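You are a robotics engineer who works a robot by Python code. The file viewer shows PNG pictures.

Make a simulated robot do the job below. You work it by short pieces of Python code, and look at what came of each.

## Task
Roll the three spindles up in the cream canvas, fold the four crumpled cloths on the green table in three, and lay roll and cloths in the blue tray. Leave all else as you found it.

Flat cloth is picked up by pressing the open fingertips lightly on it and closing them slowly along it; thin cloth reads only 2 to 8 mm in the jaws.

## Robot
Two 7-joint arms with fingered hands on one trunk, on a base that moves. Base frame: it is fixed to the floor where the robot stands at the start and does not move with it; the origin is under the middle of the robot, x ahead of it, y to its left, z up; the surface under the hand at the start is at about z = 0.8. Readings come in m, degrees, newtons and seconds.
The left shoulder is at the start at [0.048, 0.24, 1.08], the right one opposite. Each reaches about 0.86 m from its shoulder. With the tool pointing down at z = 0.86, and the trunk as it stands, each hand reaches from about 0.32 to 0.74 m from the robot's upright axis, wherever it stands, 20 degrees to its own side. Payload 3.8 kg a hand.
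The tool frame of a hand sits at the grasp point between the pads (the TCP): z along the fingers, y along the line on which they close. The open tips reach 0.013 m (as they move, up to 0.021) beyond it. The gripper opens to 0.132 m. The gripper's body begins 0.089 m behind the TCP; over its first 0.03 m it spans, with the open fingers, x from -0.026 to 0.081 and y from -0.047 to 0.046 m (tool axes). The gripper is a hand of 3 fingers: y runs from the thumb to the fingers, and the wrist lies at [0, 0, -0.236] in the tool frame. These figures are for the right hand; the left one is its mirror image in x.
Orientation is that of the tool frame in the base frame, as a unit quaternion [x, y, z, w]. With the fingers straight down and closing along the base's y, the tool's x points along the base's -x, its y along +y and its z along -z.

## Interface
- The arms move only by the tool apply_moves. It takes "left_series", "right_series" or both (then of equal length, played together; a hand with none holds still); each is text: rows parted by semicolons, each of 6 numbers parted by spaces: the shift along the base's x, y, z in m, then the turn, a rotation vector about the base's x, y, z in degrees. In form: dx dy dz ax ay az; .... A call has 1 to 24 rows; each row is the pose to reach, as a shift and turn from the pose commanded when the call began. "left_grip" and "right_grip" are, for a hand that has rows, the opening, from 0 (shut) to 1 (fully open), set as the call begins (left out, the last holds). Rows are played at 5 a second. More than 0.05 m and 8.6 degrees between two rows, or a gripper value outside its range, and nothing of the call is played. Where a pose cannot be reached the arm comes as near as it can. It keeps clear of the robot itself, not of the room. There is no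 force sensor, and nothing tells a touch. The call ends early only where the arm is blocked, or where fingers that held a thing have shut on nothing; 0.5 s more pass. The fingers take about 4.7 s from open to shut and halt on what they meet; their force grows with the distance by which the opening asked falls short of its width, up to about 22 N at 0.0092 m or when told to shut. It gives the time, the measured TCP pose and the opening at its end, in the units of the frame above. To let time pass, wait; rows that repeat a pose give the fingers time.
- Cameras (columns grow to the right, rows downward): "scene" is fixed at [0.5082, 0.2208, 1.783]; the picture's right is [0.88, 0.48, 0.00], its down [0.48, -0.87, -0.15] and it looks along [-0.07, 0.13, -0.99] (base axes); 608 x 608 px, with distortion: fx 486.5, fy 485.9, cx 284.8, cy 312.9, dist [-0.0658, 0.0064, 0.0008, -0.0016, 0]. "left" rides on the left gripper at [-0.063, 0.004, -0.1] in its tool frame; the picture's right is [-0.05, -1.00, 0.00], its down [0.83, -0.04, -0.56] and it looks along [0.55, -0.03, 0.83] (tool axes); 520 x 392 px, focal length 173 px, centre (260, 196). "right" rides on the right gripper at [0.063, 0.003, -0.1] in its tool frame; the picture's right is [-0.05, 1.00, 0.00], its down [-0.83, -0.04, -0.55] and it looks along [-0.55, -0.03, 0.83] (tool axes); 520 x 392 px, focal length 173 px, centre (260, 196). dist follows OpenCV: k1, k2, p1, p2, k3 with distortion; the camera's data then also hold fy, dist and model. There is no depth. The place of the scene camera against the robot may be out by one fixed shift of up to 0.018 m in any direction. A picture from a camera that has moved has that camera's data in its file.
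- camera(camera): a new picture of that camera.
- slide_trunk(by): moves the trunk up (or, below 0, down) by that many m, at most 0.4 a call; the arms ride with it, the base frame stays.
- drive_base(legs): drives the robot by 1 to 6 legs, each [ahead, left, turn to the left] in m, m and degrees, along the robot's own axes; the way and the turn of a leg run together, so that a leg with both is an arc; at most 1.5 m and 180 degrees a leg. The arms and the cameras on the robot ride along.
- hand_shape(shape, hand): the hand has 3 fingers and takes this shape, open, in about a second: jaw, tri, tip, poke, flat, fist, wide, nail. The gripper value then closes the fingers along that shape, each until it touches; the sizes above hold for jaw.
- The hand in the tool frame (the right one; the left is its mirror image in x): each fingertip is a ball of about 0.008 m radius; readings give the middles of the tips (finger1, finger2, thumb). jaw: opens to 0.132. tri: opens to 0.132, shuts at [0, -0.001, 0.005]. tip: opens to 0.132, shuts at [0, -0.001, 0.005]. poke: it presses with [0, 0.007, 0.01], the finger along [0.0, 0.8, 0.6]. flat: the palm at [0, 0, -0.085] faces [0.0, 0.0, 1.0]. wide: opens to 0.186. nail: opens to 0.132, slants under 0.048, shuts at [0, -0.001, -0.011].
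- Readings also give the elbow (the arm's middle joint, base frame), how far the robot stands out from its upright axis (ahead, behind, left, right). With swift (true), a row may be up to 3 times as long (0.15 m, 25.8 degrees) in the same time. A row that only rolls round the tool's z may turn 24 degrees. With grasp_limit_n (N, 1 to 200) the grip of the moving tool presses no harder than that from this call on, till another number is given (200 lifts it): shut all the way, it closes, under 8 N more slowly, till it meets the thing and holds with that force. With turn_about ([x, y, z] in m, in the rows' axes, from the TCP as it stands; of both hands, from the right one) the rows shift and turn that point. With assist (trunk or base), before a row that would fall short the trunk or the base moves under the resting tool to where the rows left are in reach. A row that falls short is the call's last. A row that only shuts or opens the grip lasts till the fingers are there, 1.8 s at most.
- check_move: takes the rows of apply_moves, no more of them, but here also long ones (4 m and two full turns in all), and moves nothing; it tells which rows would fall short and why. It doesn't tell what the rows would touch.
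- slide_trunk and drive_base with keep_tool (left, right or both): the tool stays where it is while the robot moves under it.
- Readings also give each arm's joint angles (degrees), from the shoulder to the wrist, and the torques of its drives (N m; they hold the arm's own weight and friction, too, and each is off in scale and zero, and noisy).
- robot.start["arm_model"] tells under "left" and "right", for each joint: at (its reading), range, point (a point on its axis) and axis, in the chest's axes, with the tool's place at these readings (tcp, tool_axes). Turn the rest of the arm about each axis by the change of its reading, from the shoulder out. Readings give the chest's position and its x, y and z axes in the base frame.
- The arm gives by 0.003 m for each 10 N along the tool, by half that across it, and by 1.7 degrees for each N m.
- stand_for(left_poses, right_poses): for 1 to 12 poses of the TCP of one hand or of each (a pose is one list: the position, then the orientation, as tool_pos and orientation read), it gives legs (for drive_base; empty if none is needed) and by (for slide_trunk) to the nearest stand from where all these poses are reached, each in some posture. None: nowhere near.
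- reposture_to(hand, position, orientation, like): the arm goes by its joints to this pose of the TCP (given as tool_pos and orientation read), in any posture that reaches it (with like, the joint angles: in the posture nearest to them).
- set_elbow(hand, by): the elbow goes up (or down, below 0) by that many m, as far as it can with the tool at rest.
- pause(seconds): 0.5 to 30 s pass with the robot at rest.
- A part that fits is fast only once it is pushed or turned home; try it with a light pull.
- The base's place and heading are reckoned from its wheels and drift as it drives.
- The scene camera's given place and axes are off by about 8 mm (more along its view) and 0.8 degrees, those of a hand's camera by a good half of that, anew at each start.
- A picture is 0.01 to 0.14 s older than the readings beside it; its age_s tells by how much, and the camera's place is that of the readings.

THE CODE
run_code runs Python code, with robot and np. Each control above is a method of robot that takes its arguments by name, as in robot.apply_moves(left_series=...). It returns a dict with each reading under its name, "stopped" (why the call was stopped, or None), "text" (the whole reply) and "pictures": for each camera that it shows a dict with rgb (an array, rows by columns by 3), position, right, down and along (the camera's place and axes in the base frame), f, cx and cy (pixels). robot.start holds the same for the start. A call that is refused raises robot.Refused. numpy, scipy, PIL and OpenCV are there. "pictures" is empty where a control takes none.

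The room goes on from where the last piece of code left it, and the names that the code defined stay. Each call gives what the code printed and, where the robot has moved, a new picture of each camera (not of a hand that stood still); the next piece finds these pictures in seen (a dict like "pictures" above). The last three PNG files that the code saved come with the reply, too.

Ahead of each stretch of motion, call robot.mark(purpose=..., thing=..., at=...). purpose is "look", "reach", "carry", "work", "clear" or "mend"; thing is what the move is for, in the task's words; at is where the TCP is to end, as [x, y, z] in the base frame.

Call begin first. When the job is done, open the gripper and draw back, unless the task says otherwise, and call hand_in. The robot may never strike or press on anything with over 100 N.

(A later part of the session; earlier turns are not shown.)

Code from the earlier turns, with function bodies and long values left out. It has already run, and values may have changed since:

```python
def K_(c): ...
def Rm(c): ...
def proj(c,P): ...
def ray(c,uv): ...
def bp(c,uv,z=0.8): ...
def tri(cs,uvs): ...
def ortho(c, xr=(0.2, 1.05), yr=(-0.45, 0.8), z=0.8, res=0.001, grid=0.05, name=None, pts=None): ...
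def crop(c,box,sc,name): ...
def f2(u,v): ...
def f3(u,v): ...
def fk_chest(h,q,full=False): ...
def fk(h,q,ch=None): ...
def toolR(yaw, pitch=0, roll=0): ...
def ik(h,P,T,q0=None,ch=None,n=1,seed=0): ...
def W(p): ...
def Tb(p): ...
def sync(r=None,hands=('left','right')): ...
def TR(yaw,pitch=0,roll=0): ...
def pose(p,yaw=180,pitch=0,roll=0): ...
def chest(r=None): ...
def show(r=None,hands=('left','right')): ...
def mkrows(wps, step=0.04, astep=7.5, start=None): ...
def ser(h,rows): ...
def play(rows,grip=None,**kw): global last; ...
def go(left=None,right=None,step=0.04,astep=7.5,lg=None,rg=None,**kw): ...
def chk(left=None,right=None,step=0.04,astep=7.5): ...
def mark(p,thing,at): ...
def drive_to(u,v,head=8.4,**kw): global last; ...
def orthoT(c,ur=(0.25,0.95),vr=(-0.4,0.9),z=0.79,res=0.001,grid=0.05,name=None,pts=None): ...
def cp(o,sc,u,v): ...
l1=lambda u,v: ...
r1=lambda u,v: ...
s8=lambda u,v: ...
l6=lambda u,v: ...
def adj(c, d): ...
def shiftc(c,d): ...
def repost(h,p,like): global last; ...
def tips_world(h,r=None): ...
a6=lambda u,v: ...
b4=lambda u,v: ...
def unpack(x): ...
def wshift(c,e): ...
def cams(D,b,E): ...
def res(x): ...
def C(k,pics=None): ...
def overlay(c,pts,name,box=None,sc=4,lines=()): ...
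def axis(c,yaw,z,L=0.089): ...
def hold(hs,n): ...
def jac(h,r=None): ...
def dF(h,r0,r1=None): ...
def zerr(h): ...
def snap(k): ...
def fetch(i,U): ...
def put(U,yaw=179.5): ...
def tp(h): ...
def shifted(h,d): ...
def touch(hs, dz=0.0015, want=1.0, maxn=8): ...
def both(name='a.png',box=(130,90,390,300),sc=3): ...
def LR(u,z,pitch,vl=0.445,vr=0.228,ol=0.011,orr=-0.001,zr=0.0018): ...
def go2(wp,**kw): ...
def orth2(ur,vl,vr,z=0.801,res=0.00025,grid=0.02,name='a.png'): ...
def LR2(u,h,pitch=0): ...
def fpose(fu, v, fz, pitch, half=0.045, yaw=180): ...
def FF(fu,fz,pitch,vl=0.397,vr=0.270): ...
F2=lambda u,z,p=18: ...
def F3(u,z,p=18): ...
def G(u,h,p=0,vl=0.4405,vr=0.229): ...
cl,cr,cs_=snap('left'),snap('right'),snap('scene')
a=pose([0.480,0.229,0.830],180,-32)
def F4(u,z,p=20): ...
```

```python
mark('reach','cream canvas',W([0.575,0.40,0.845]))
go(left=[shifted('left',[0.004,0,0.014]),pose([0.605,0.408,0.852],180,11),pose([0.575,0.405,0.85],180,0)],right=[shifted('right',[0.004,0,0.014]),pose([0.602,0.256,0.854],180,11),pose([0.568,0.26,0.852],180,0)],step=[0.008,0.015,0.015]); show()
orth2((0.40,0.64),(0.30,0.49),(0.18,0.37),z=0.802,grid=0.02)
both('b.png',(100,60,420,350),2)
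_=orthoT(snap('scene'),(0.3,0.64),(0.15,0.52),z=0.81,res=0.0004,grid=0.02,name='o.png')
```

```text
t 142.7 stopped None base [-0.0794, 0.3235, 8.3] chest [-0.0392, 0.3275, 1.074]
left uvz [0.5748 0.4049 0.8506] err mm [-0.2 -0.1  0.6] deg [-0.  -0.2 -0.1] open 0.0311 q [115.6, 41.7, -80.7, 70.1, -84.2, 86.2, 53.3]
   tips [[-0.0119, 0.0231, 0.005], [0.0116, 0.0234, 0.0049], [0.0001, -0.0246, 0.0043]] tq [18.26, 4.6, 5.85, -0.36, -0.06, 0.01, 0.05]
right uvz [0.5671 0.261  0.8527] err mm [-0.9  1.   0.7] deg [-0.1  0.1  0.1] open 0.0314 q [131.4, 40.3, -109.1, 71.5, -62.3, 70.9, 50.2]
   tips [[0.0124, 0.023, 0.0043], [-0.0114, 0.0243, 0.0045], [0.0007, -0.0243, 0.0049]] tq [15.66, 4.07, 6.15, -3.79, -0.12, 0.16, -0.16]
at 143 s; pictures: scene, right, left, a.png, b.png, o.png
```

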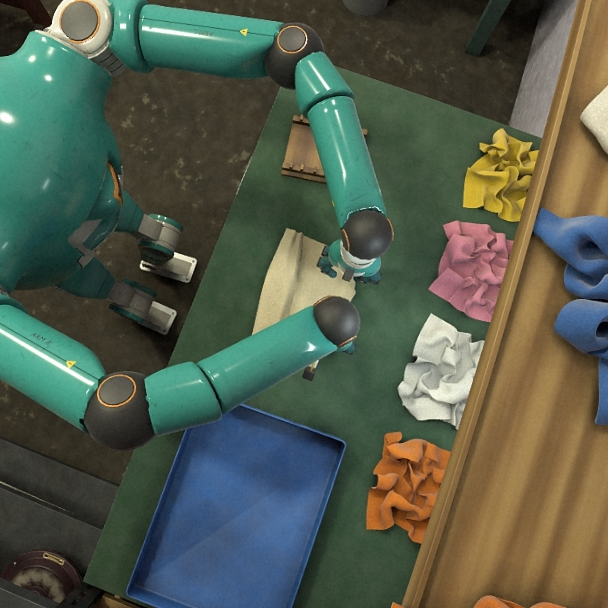

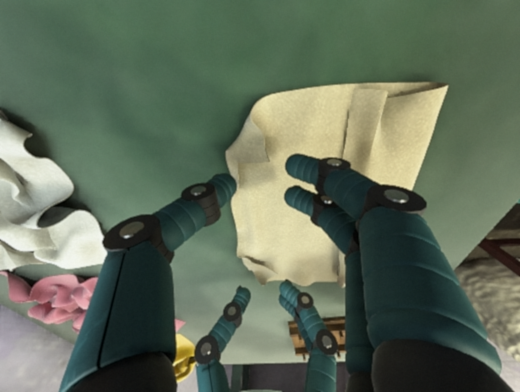

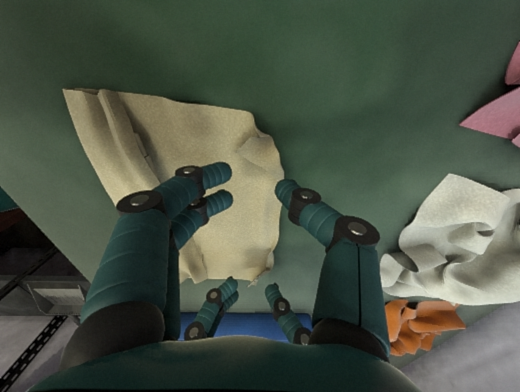

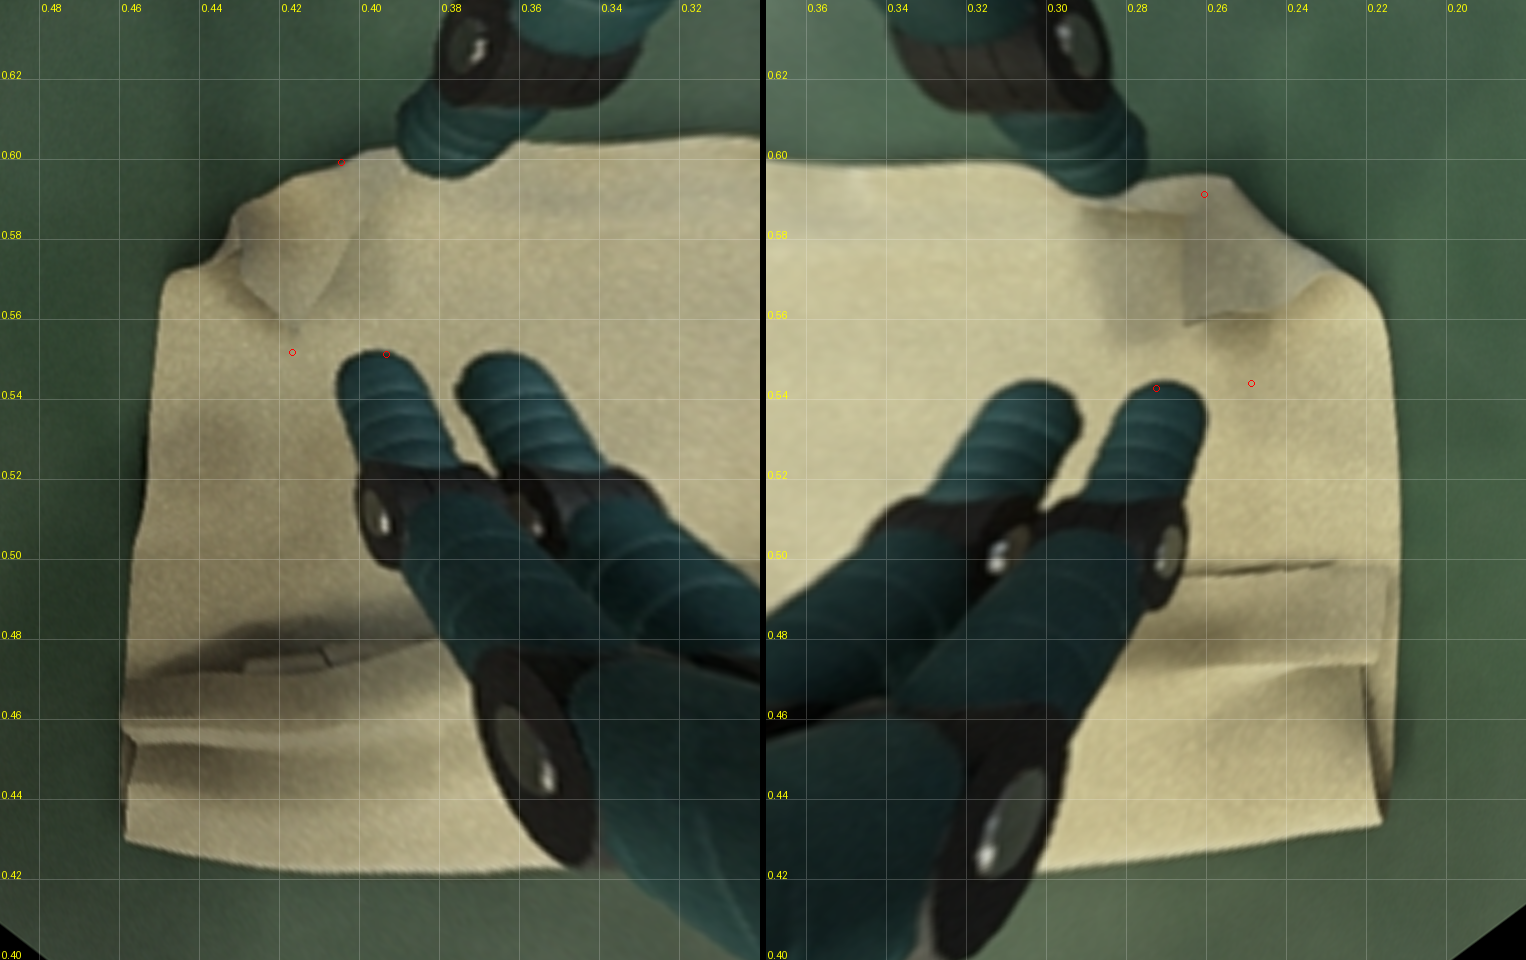

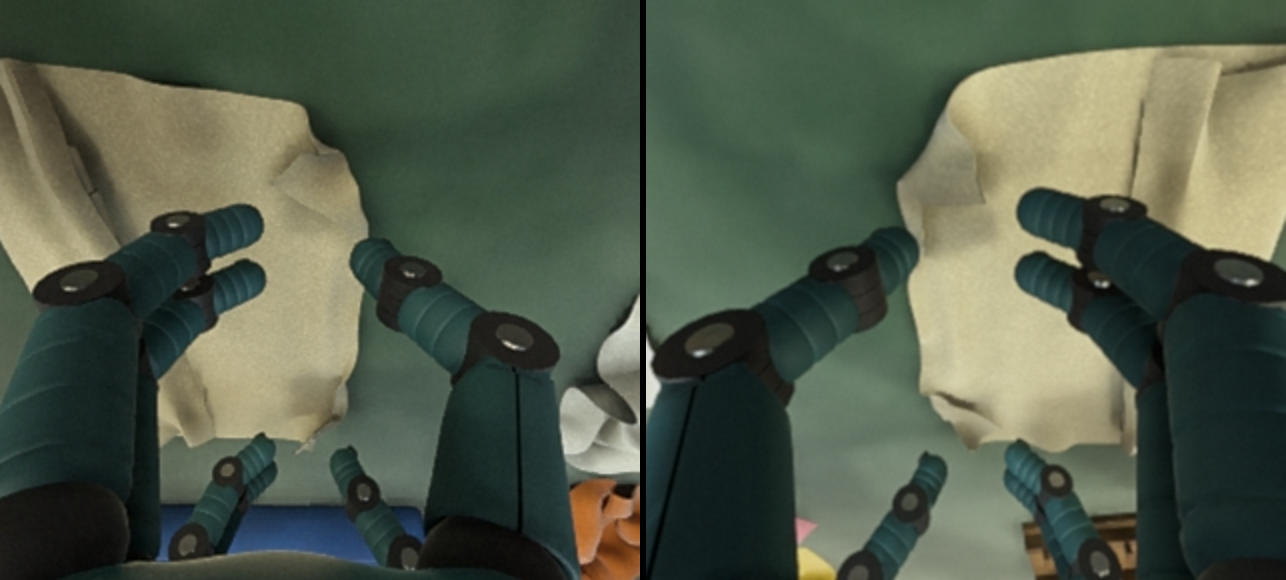

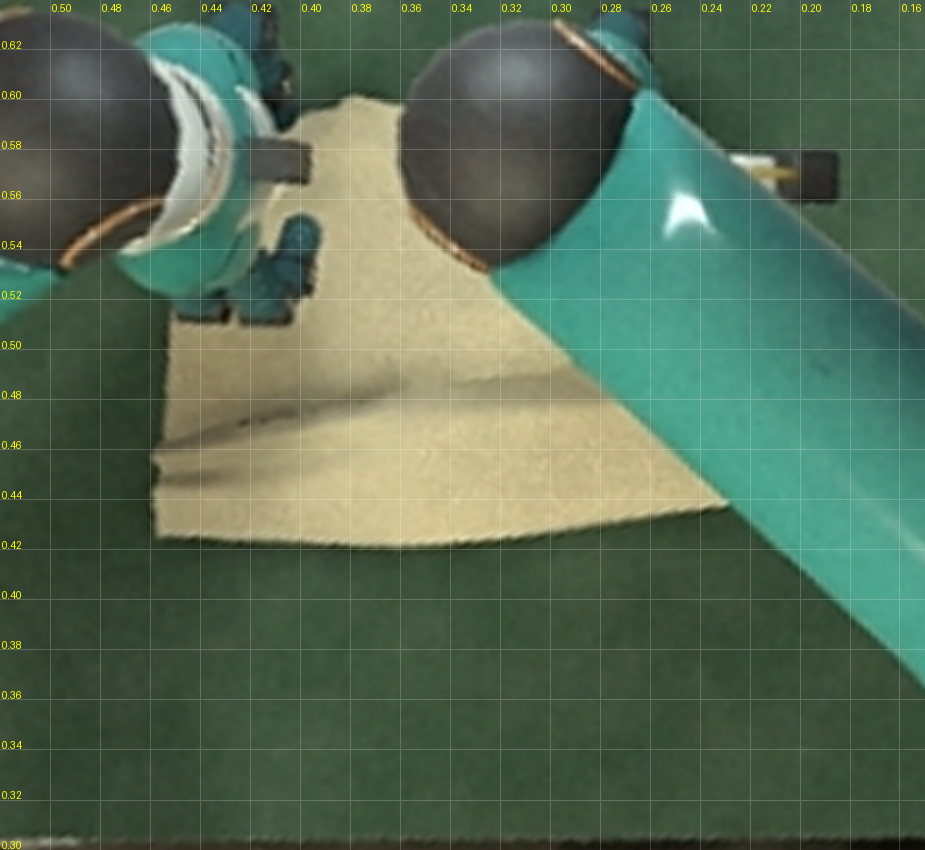

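```python
mark('reach','cream canvas',W([0.577,0.408,0.813]))
go(left=[pose([0.577,0.408,0.826]),pose([0.577,0.408,0.8135])],right=[pose([0.5725,0.256,0.828]),pose([0.5725,0.256,0.815])],step=[0.013,0.006])
print(zerr('left'),zerr('right'))
touch(['left','right'],want=1.3,maxn=2)
mark('work','cream canvas',W([0.571,0.408,0.812]))
rows={h:[shifted(h,[-d,0,0]) for d in (0.001,0.003,0.005,0.006,0.006,0.006,0.006,0.006)] for h in('left','right')}
play(rows,{'left':0,'right':0},grasp_limit_n=20); show()
both('a.png',(195,125,325,245),6)
both('b.png',(180,230,340,340),5)
```

```text
0.7000000000000339 0.7999999999999119
{'left': (np.float64(0.812), np.float64(2.1)), 'right': (np.float64(0.8135), np.float64(2.1))}
t 146.7 stopped None base [-0.0794, 0.3235, 8.3] chest [-0.04, 0.3276, 1.0741]
left uvz [0.5693 0.4081 0.8153] err mm [-1.7  0.1  3.3] deg [-0.1  0.3 -0.2] open 0.0 q [112.4, 41.4, -81.5, 71.0, -85.8, 83.2, 53.6]
   tips [[-0.0114, 0.0106, 0.0067], [0.0116, 0.0091, 0.0058], [0.0, -0.0053, 0.0049]] tq [15.08, 4.53, 4.4, -0.46, -0.49, -0.54, 0.04]
right uvz [0.5655 0.2576 0.816 ] err mm [-1.   1.6  2.5] deg [0.  0.2 0. ] open 0.0 q [128.1, 39.7, -109.9, 71.9, -64.3, 67.4, 50.8]
   tips [[0.0119, 0.0132, 0.0054], [-0.012, 0.0093, 0.0045], [-0.0003, -0.0025, 0.0046]] tq [14.68, 4.0, 4.48, -3.39, -0.48, -0.19, -0.08]
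at 147 s; pictures: scene, right, left, a.png, b.png
```

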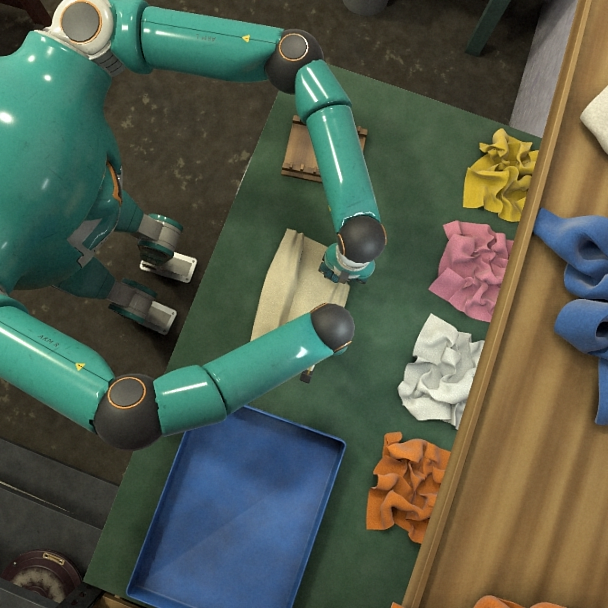

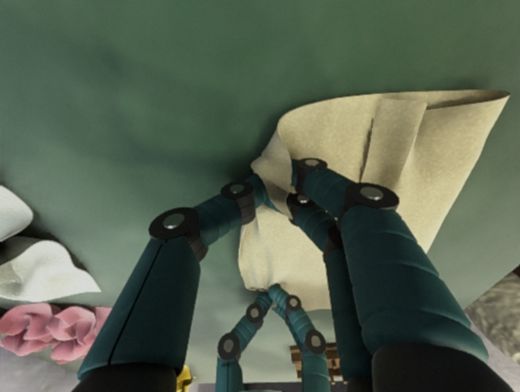

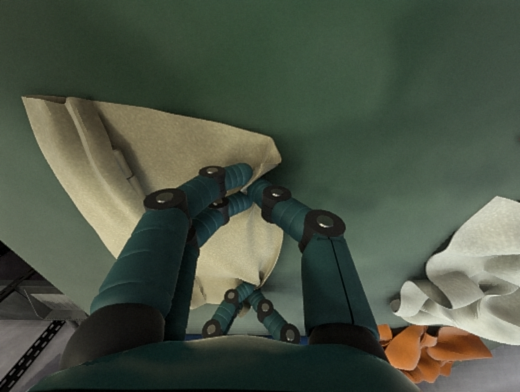

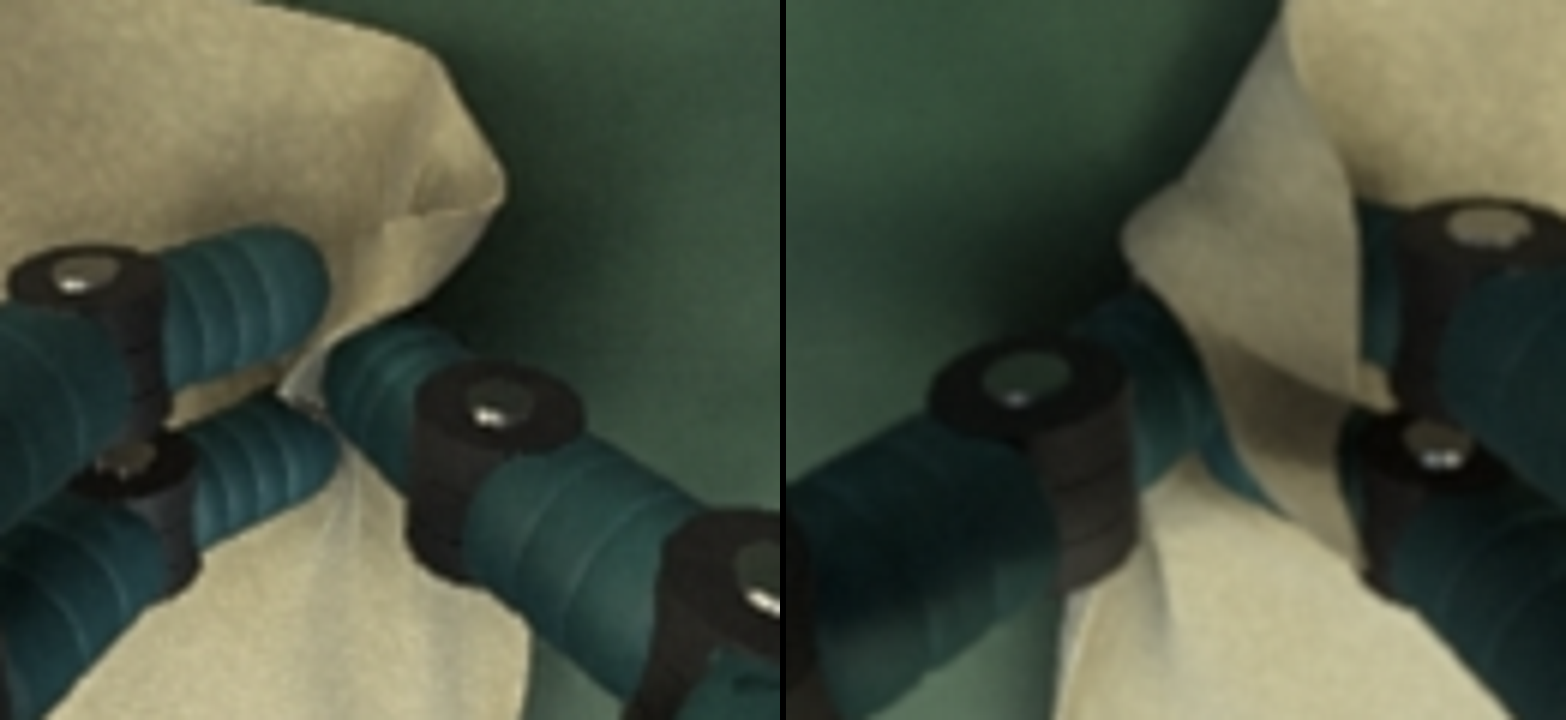

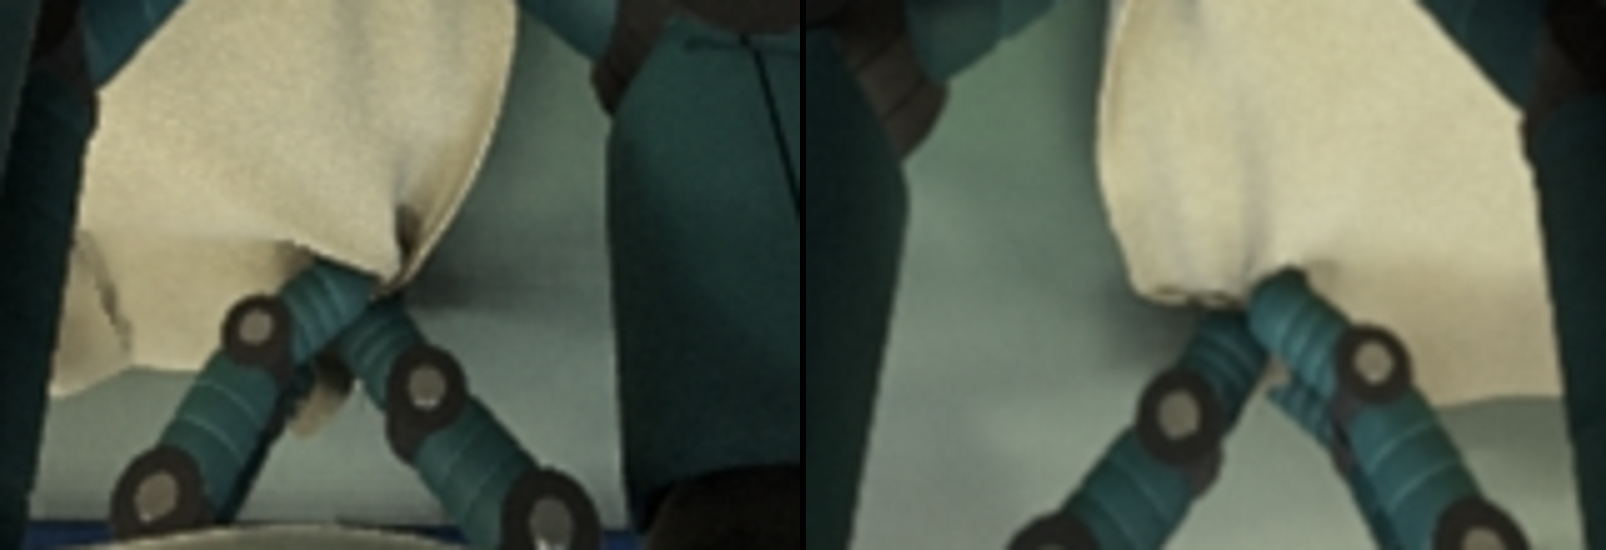

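```python
def G(u,h,p=0,vl=0.407,vr=0.257): return pose([u+0.001,vl,0.805+h],180,p),pose([u-0.001,vr,0.8067+h],180,p)
mark('work','cream canvas',G(0.47,0.1)[0][0])
go2([G(0.566,0.022),G(0.558,0.047),G(0.53,0.082,2),G(0.50,0.098,4),G(0.472,0.102,6)],step=0.011); show()
both('b.png',(130,60,420,350),3)
```

```text
t 150.3 stopped None base [-0.0794, 0.3235, 8.3] chest [-0.0389, 0.3278, 1.0743]
left uvz [0.4723 0.4084 0.907 ] err mm [-0.7  1.4  0. ] deg [0.1 0.2 0.1] open 0.0 q [119.4, 55.0, -77.1, 104.7, -85.1, 87.6, 76.3]
   tips [[-0.0119, 0.0088, 0.005], [0.012, 0.0058, 0.0062], [0.0006, -0.0038, 0.0042]] tq [14.88, 3.32, 6.39, -1.12, -0.05, 0.22, 0.03]
right uvz [0.4704 0.258  0.909 ] err mm [-0.6  1.   0.3] deg [-0.2 -0.1  0.1] open 0.0 q [144.8, 52.6, -111.0, 104.5, -68.8, 65.1, 71.8]
   tips [[0.0119, 0.0089, 0.0038], [-0.0123, 0.0078, 0.0061], [0.0003, 0.0009, 0.0018]] tq [13.2, 1.82, 5.96, -4.25, -0.15, 0.31, -0.13]
at 151 s; pictures: scene, right, left, b.png
```

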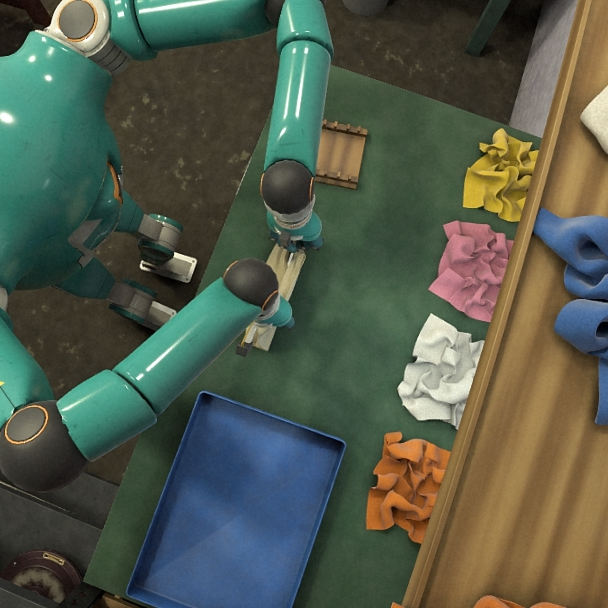

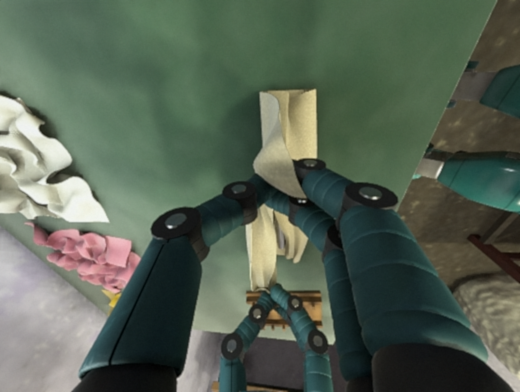

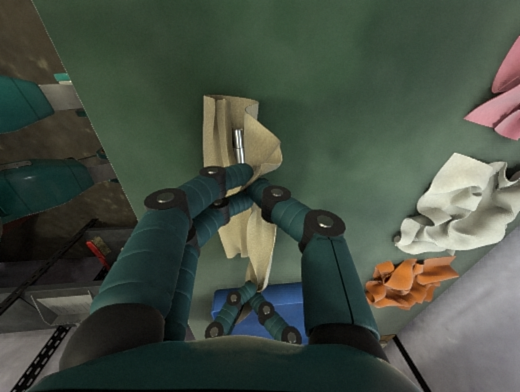

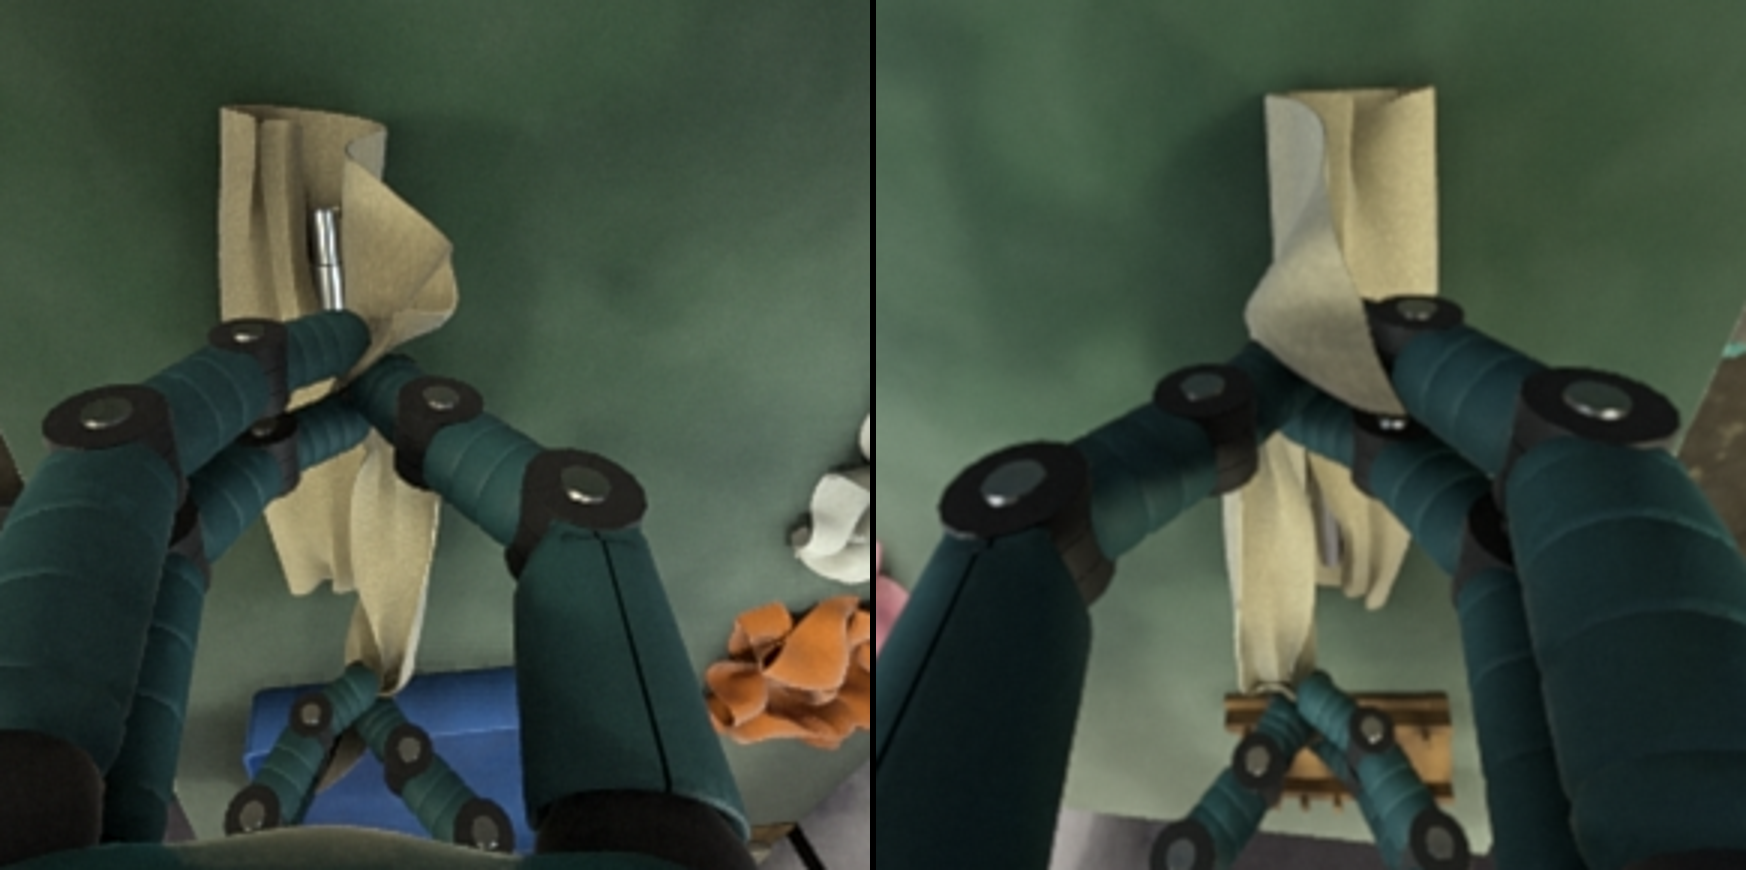

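```python
cl,cr=snap('left'),snap('right')
q=lambda u,v:cp((130,60),3,u,v)
print('C end',Tb(bp(cl,[q(327,212),q(333,305)],0.81)).round(4))
print('rear L',Tb(bp(cl,[q(221,110),q(222,300),q(268,520)],0.808)).round(4),'front L',Tb(bp(cl,[q(386,128)],0.808)).round(4))
print('rear R',Tb(bp(cr,[q(1434-876,90),q(1437-876,290)],0.81)).round(4),'front R',Tb(bp(cr,[q(1266-876,98),q(1274-876,250)],0.81)).round(4))
_=orthoT(snap('scene'),(0.36,0.56),(0.15,0.52),z=0.81,res=0.0004,grid=0.02,name='o.png')
```

```text
C end [[0.4621 0.4268 0.81  ]
 [0.4636 0.3908 0.81  ]]
rear L [[0.4282 0.4578 0.808 ]
 [0.4198 0.3919 0.808 ]
 [0.4271 0.269  0.808 ]] front L [[0.4828 0.4544 0.808 ]]
rear R [[0.4267 0.2133 0.81  ]
 [0.4177 0.2774 0.81  ]] front R [[0.4785 0.2129 0.81  ]
 [0.4781 0.2613 0.81  ]]
at 151 s; pictures: o.png
```

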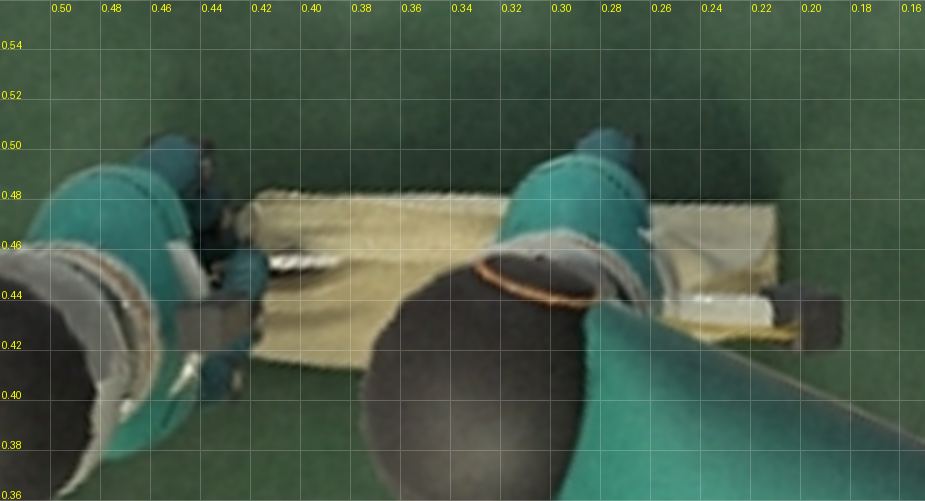

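```python
import inspect
show()
c=snap('scene')
crop(c,(100,200,400,500),3,'s.png')
both('b.png',(100,100,420,392),2)
```

```text
t 150.3 stopped None base [-0.0794, 0.3235, 8.3] chest [-0.0389, 0.3278, 1.0743]
left uvz [0.4723 0.4084 0.907 ] err mm [-0.7  1.4  0. ] deg [0.1 0.2 0.1] open 0.0 q [119.4, 55.0, -77.1, 104.7, -85.1, 87.6, 76.3]
   tips [[-0.0119, 0.0088, 0.005], [0.012, 0.0058, 0.0062], [0.0006, -0.0038, 0.0042]] tq [14.88, 3.32, 6.39, -1.12, -0.05, 0.22, 0.03]
right uvz [0.4704 0.258  0.909 ] err mm [-0.6  1.   0.3] deg [-0.2 -0.1  0.1] open 0.0 q [144.8, 52.6, -111.0, 104.5, -68.8, 65.1, 71.8]
   tips [[0.0119, 0.0089, 0.0038], [-0.0123, 0.0078, 0.0061], [0.0003, 0.0009, 0.0018]] tq [13.2, 1.82, 5.96, -4.25, -0.15, 0.31, -0.13]
at 151 s; pictures: s.png, b.png
```

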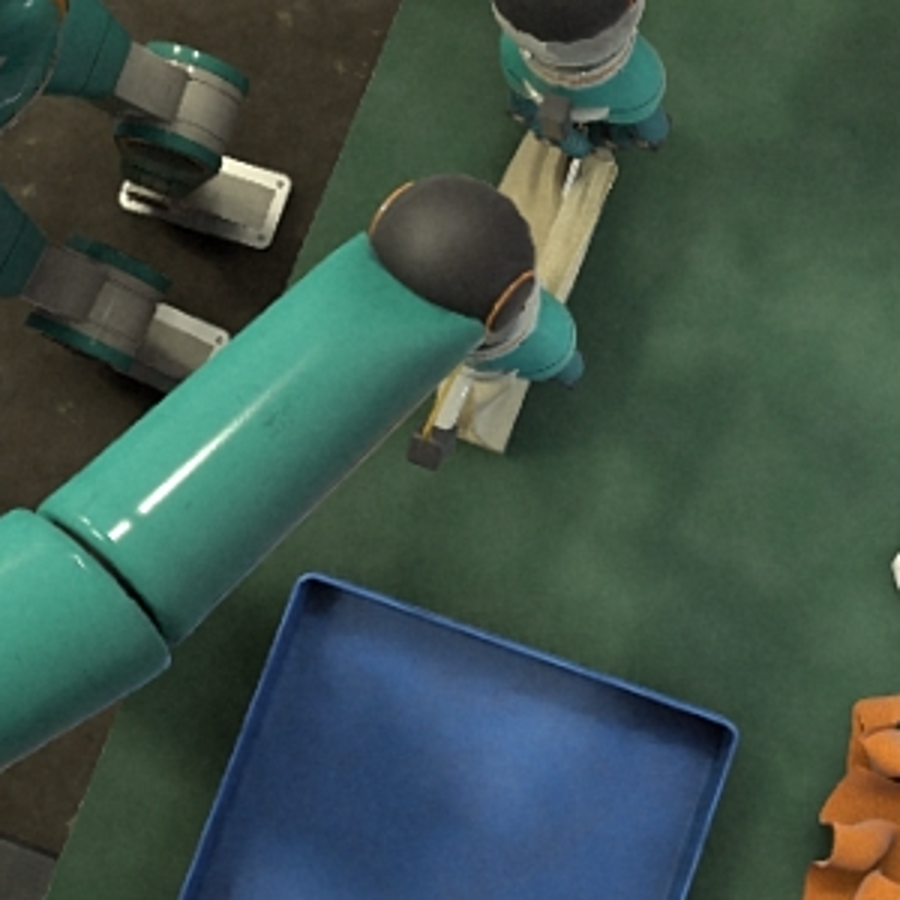

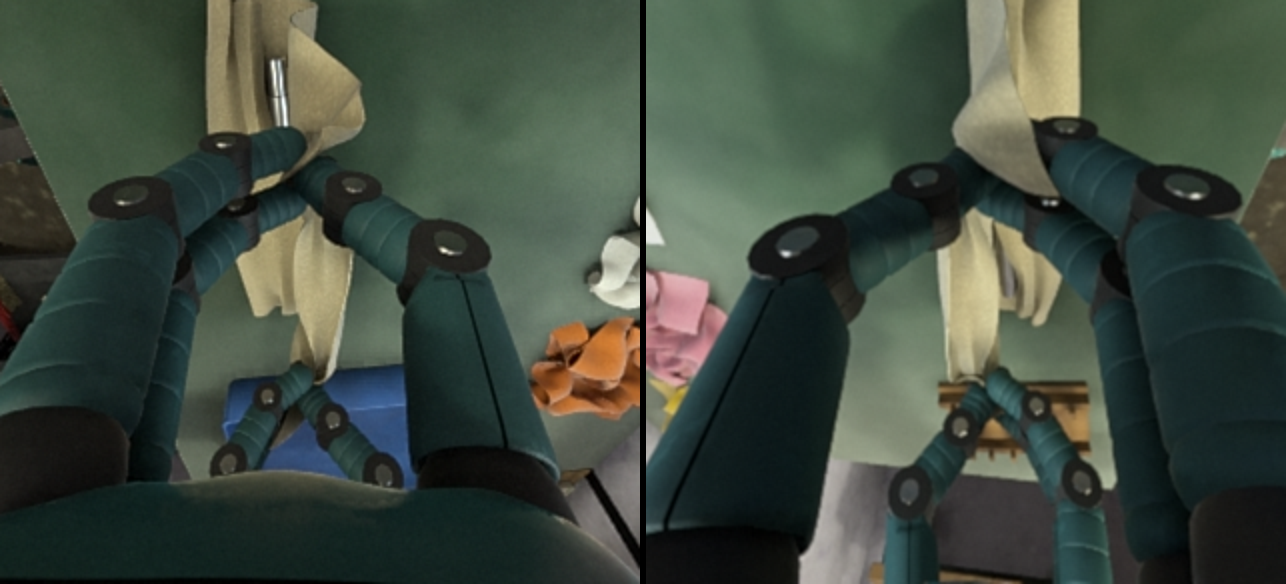

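```python
mark('work','cream canvas',W([0.40,0.33,0.86]))
go2([G(0.44,0.097,9),G(0.408,0.074,13)],step=0.013)
show()
both('b.png',(60,40,460,340),2)
c=snap('scene')
crop(c,(200,200,350,380),5,'s.png')
```

```text
t 152.3 stopped None base [-0.0794, 0.3235, 8.3] chest [-0.0387, 0.3276, 1.0742]
left uvz [0.4086 0.4077 0.879 ] err mm [-0.4  0.7  0. ] deg [-0.2  0.2  0.1] open 0.0 q [118.5, 58.0, -79.6, 125.1, -94.9, 83.9, 94.3]
   tips [[-0.0119, 0.0088, 0.005], [0.012, 0.0058, 0.0062], [-0.0002, -0.0032, 0.0035]] tq [12.55, 3.53, 5.93, -0.65, -0.08, 0.09, 0.01]
right uvz [0.4066 0.2579 0.8808] err mm [-0.4  0.9  0.1] deg [-0.1 -0.   0.1] open 0.0 q [149.5, 53.3, -115.7, 124.7, -84.2, 56.8, 95.0]
   tips [[0.0119, 0.0089, 0.0038], [-0.0123, 0.0078, 0.0061], [0.0003, 0.0009, 0.0018]] tq [10.92, 2.12, 5.34, -3.69, -0.21, 0.28, -0.17]
at 153 s; pictures: scene, right, left, b.png, s.png
```

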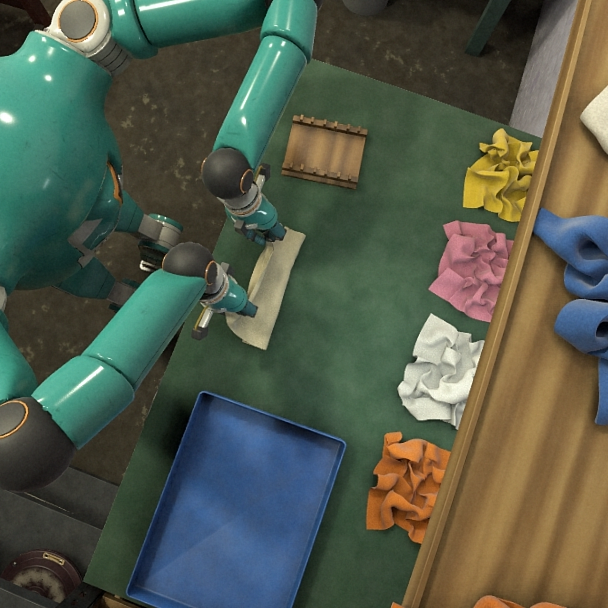

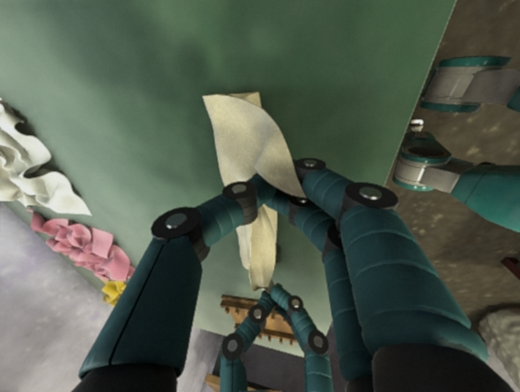

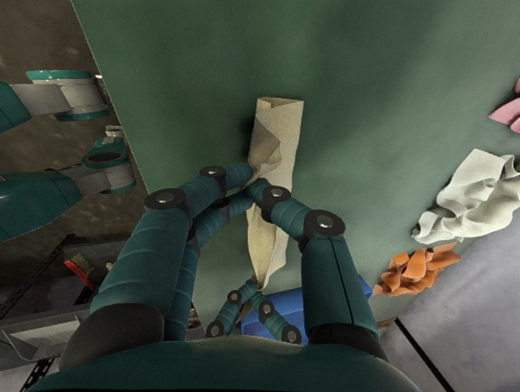

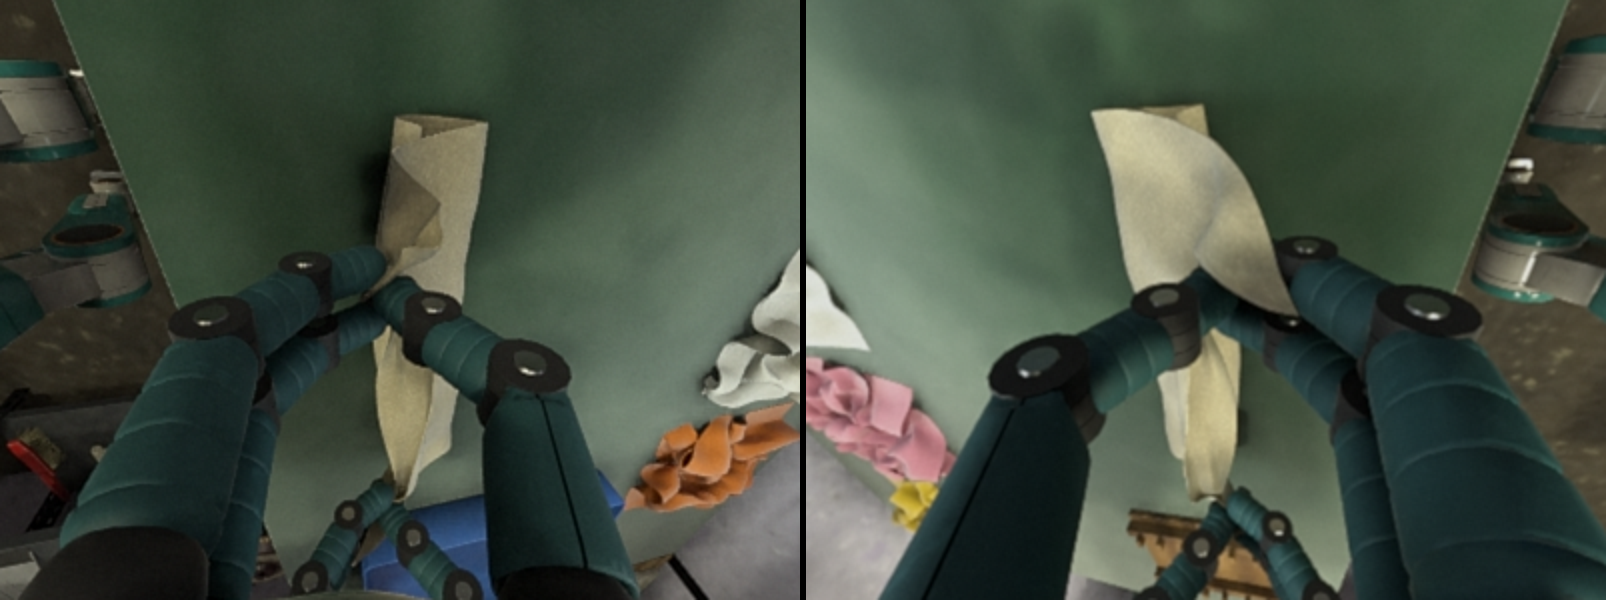

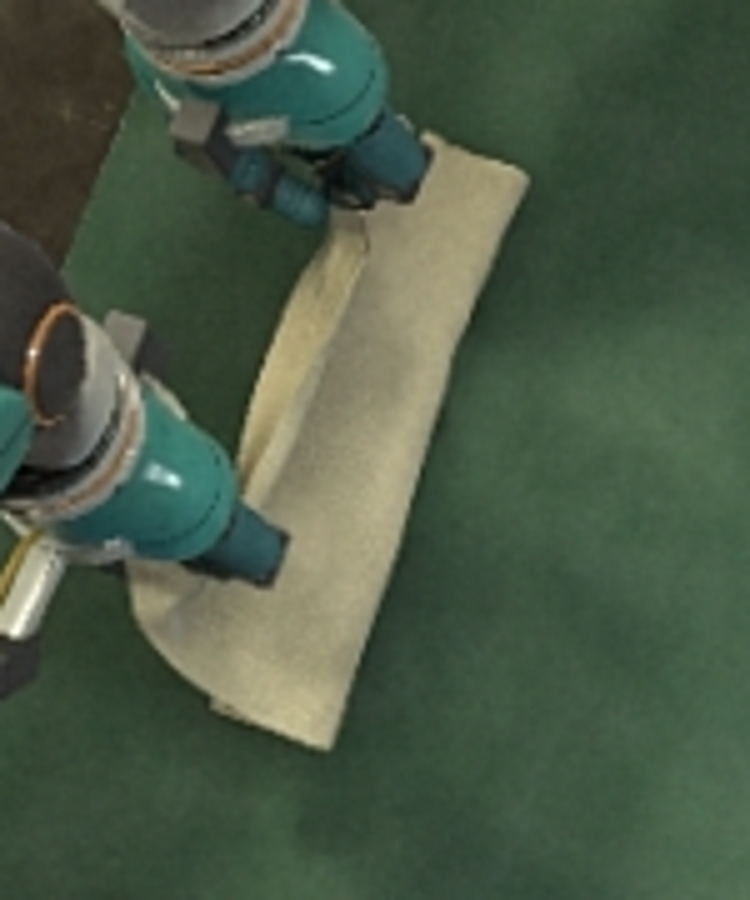

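```python
go2([G(0.389,0.037,18),G(0.388,0.014,20)],step=0.013)
show()
both('b.png',(100,40,420,300),2.5)
c=snap('scene')
orthoT(c,(0.33,0.55),(0.15,0.52),0.81,0.0004,0.02,'s.png')
```

```text
t 154.6 stopped None base [-0.0794, 0.3235, 8.3] chest [-0.0392, 0.3273, 1.0746]
left uvz [0.3888 0.408  0.8189] err mm [-0.2  1.  -0.1] deg [0.1 0.1 0.1] open 0.0 q [113.1, 54.4, -86.8, 133.4, -113.4, 83.2, 107.4]
   tips [[-0.0119, 0.0088, 0.005], [0.012, 0.0058, 0.0062], [-0.0002, -0.0032, 0.0035]] tq [12.68, 3.46, 5.84, 0.09, -0.1, 0.08, 0.0]
right uvz [0.3861 0.2577 0.821 ] err mm [-0.9  0.7  0.3] deg [-0.1  0.2 -0.1] open 0.0 q [144.6, 46.4, -120.4, 132.8, -108.3, 55.2, 119.7]
   tips [[0.0119, 0.0089, 0.0038], [-0.0123, 0.0078, 0.0061], [0.0003, 0.0009, 0.0018]] tq [11.08, 3.12, 4.55, -1.97, -0.25, 0.3, -0.16]
Traceback (most recent call last):
  File "code63", line 3, in <module>
    both('b.png',(100,40,420,300),2.5)
    ~~~~^^^^^^^^^^^^^^^^^^^^^^^^^^^^^^
  File "code24", line 9, in both
    I=Image.fromarray(robot.camera(camera=k)['pictures'][k]['rgb']).crop(box); ims.append(I.resize((I.size[0]*sc,I.size[1]*sc),Image.BICUBIC))
                                                                                          ~~~~~~~~^^^^^^^^^^^^^^^^^^^^^^^^^^^^^^^^^^^^^^^^^^^
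TypeError: 'float' object cannot be interpreted as an integer
at 155 s; pictures: scene, right, left
```

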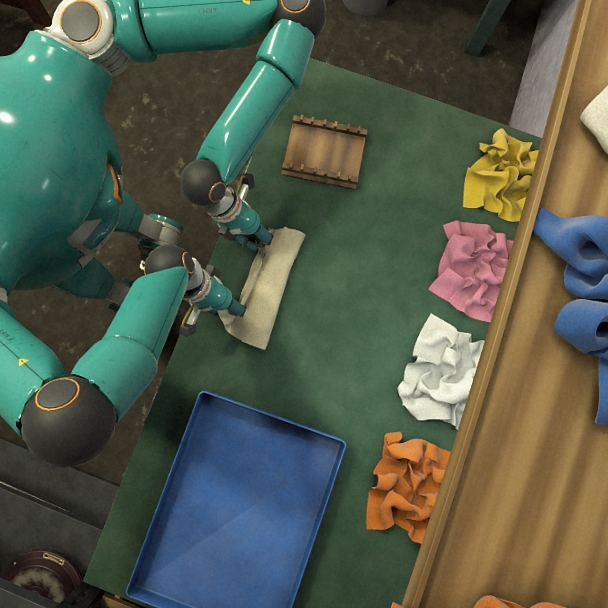

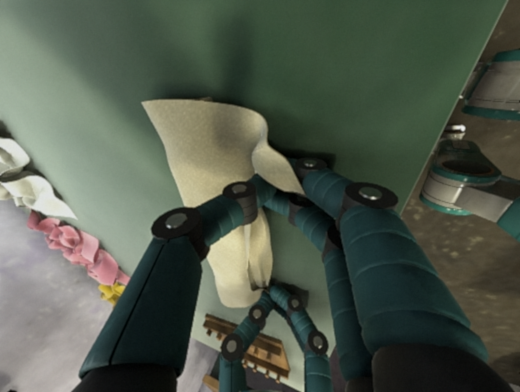

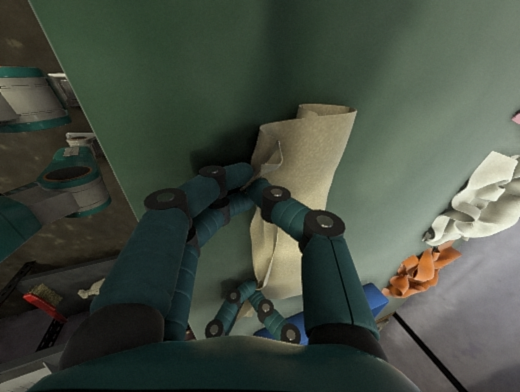

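```python
both('b.png',(120,70,400,330),3)
c=snap('scene')
orthoT(c,(0.33,0.55),(0.15,0.52),0.81,0.0004,0.02,'s.png')
orth2((0.34,0.52),(0.34,0.50),(0.17,0.33),0.812,0.00025,0.02,'o.png')
```

```text
at 156 s; pictures: b.png, s.png, o.png
```

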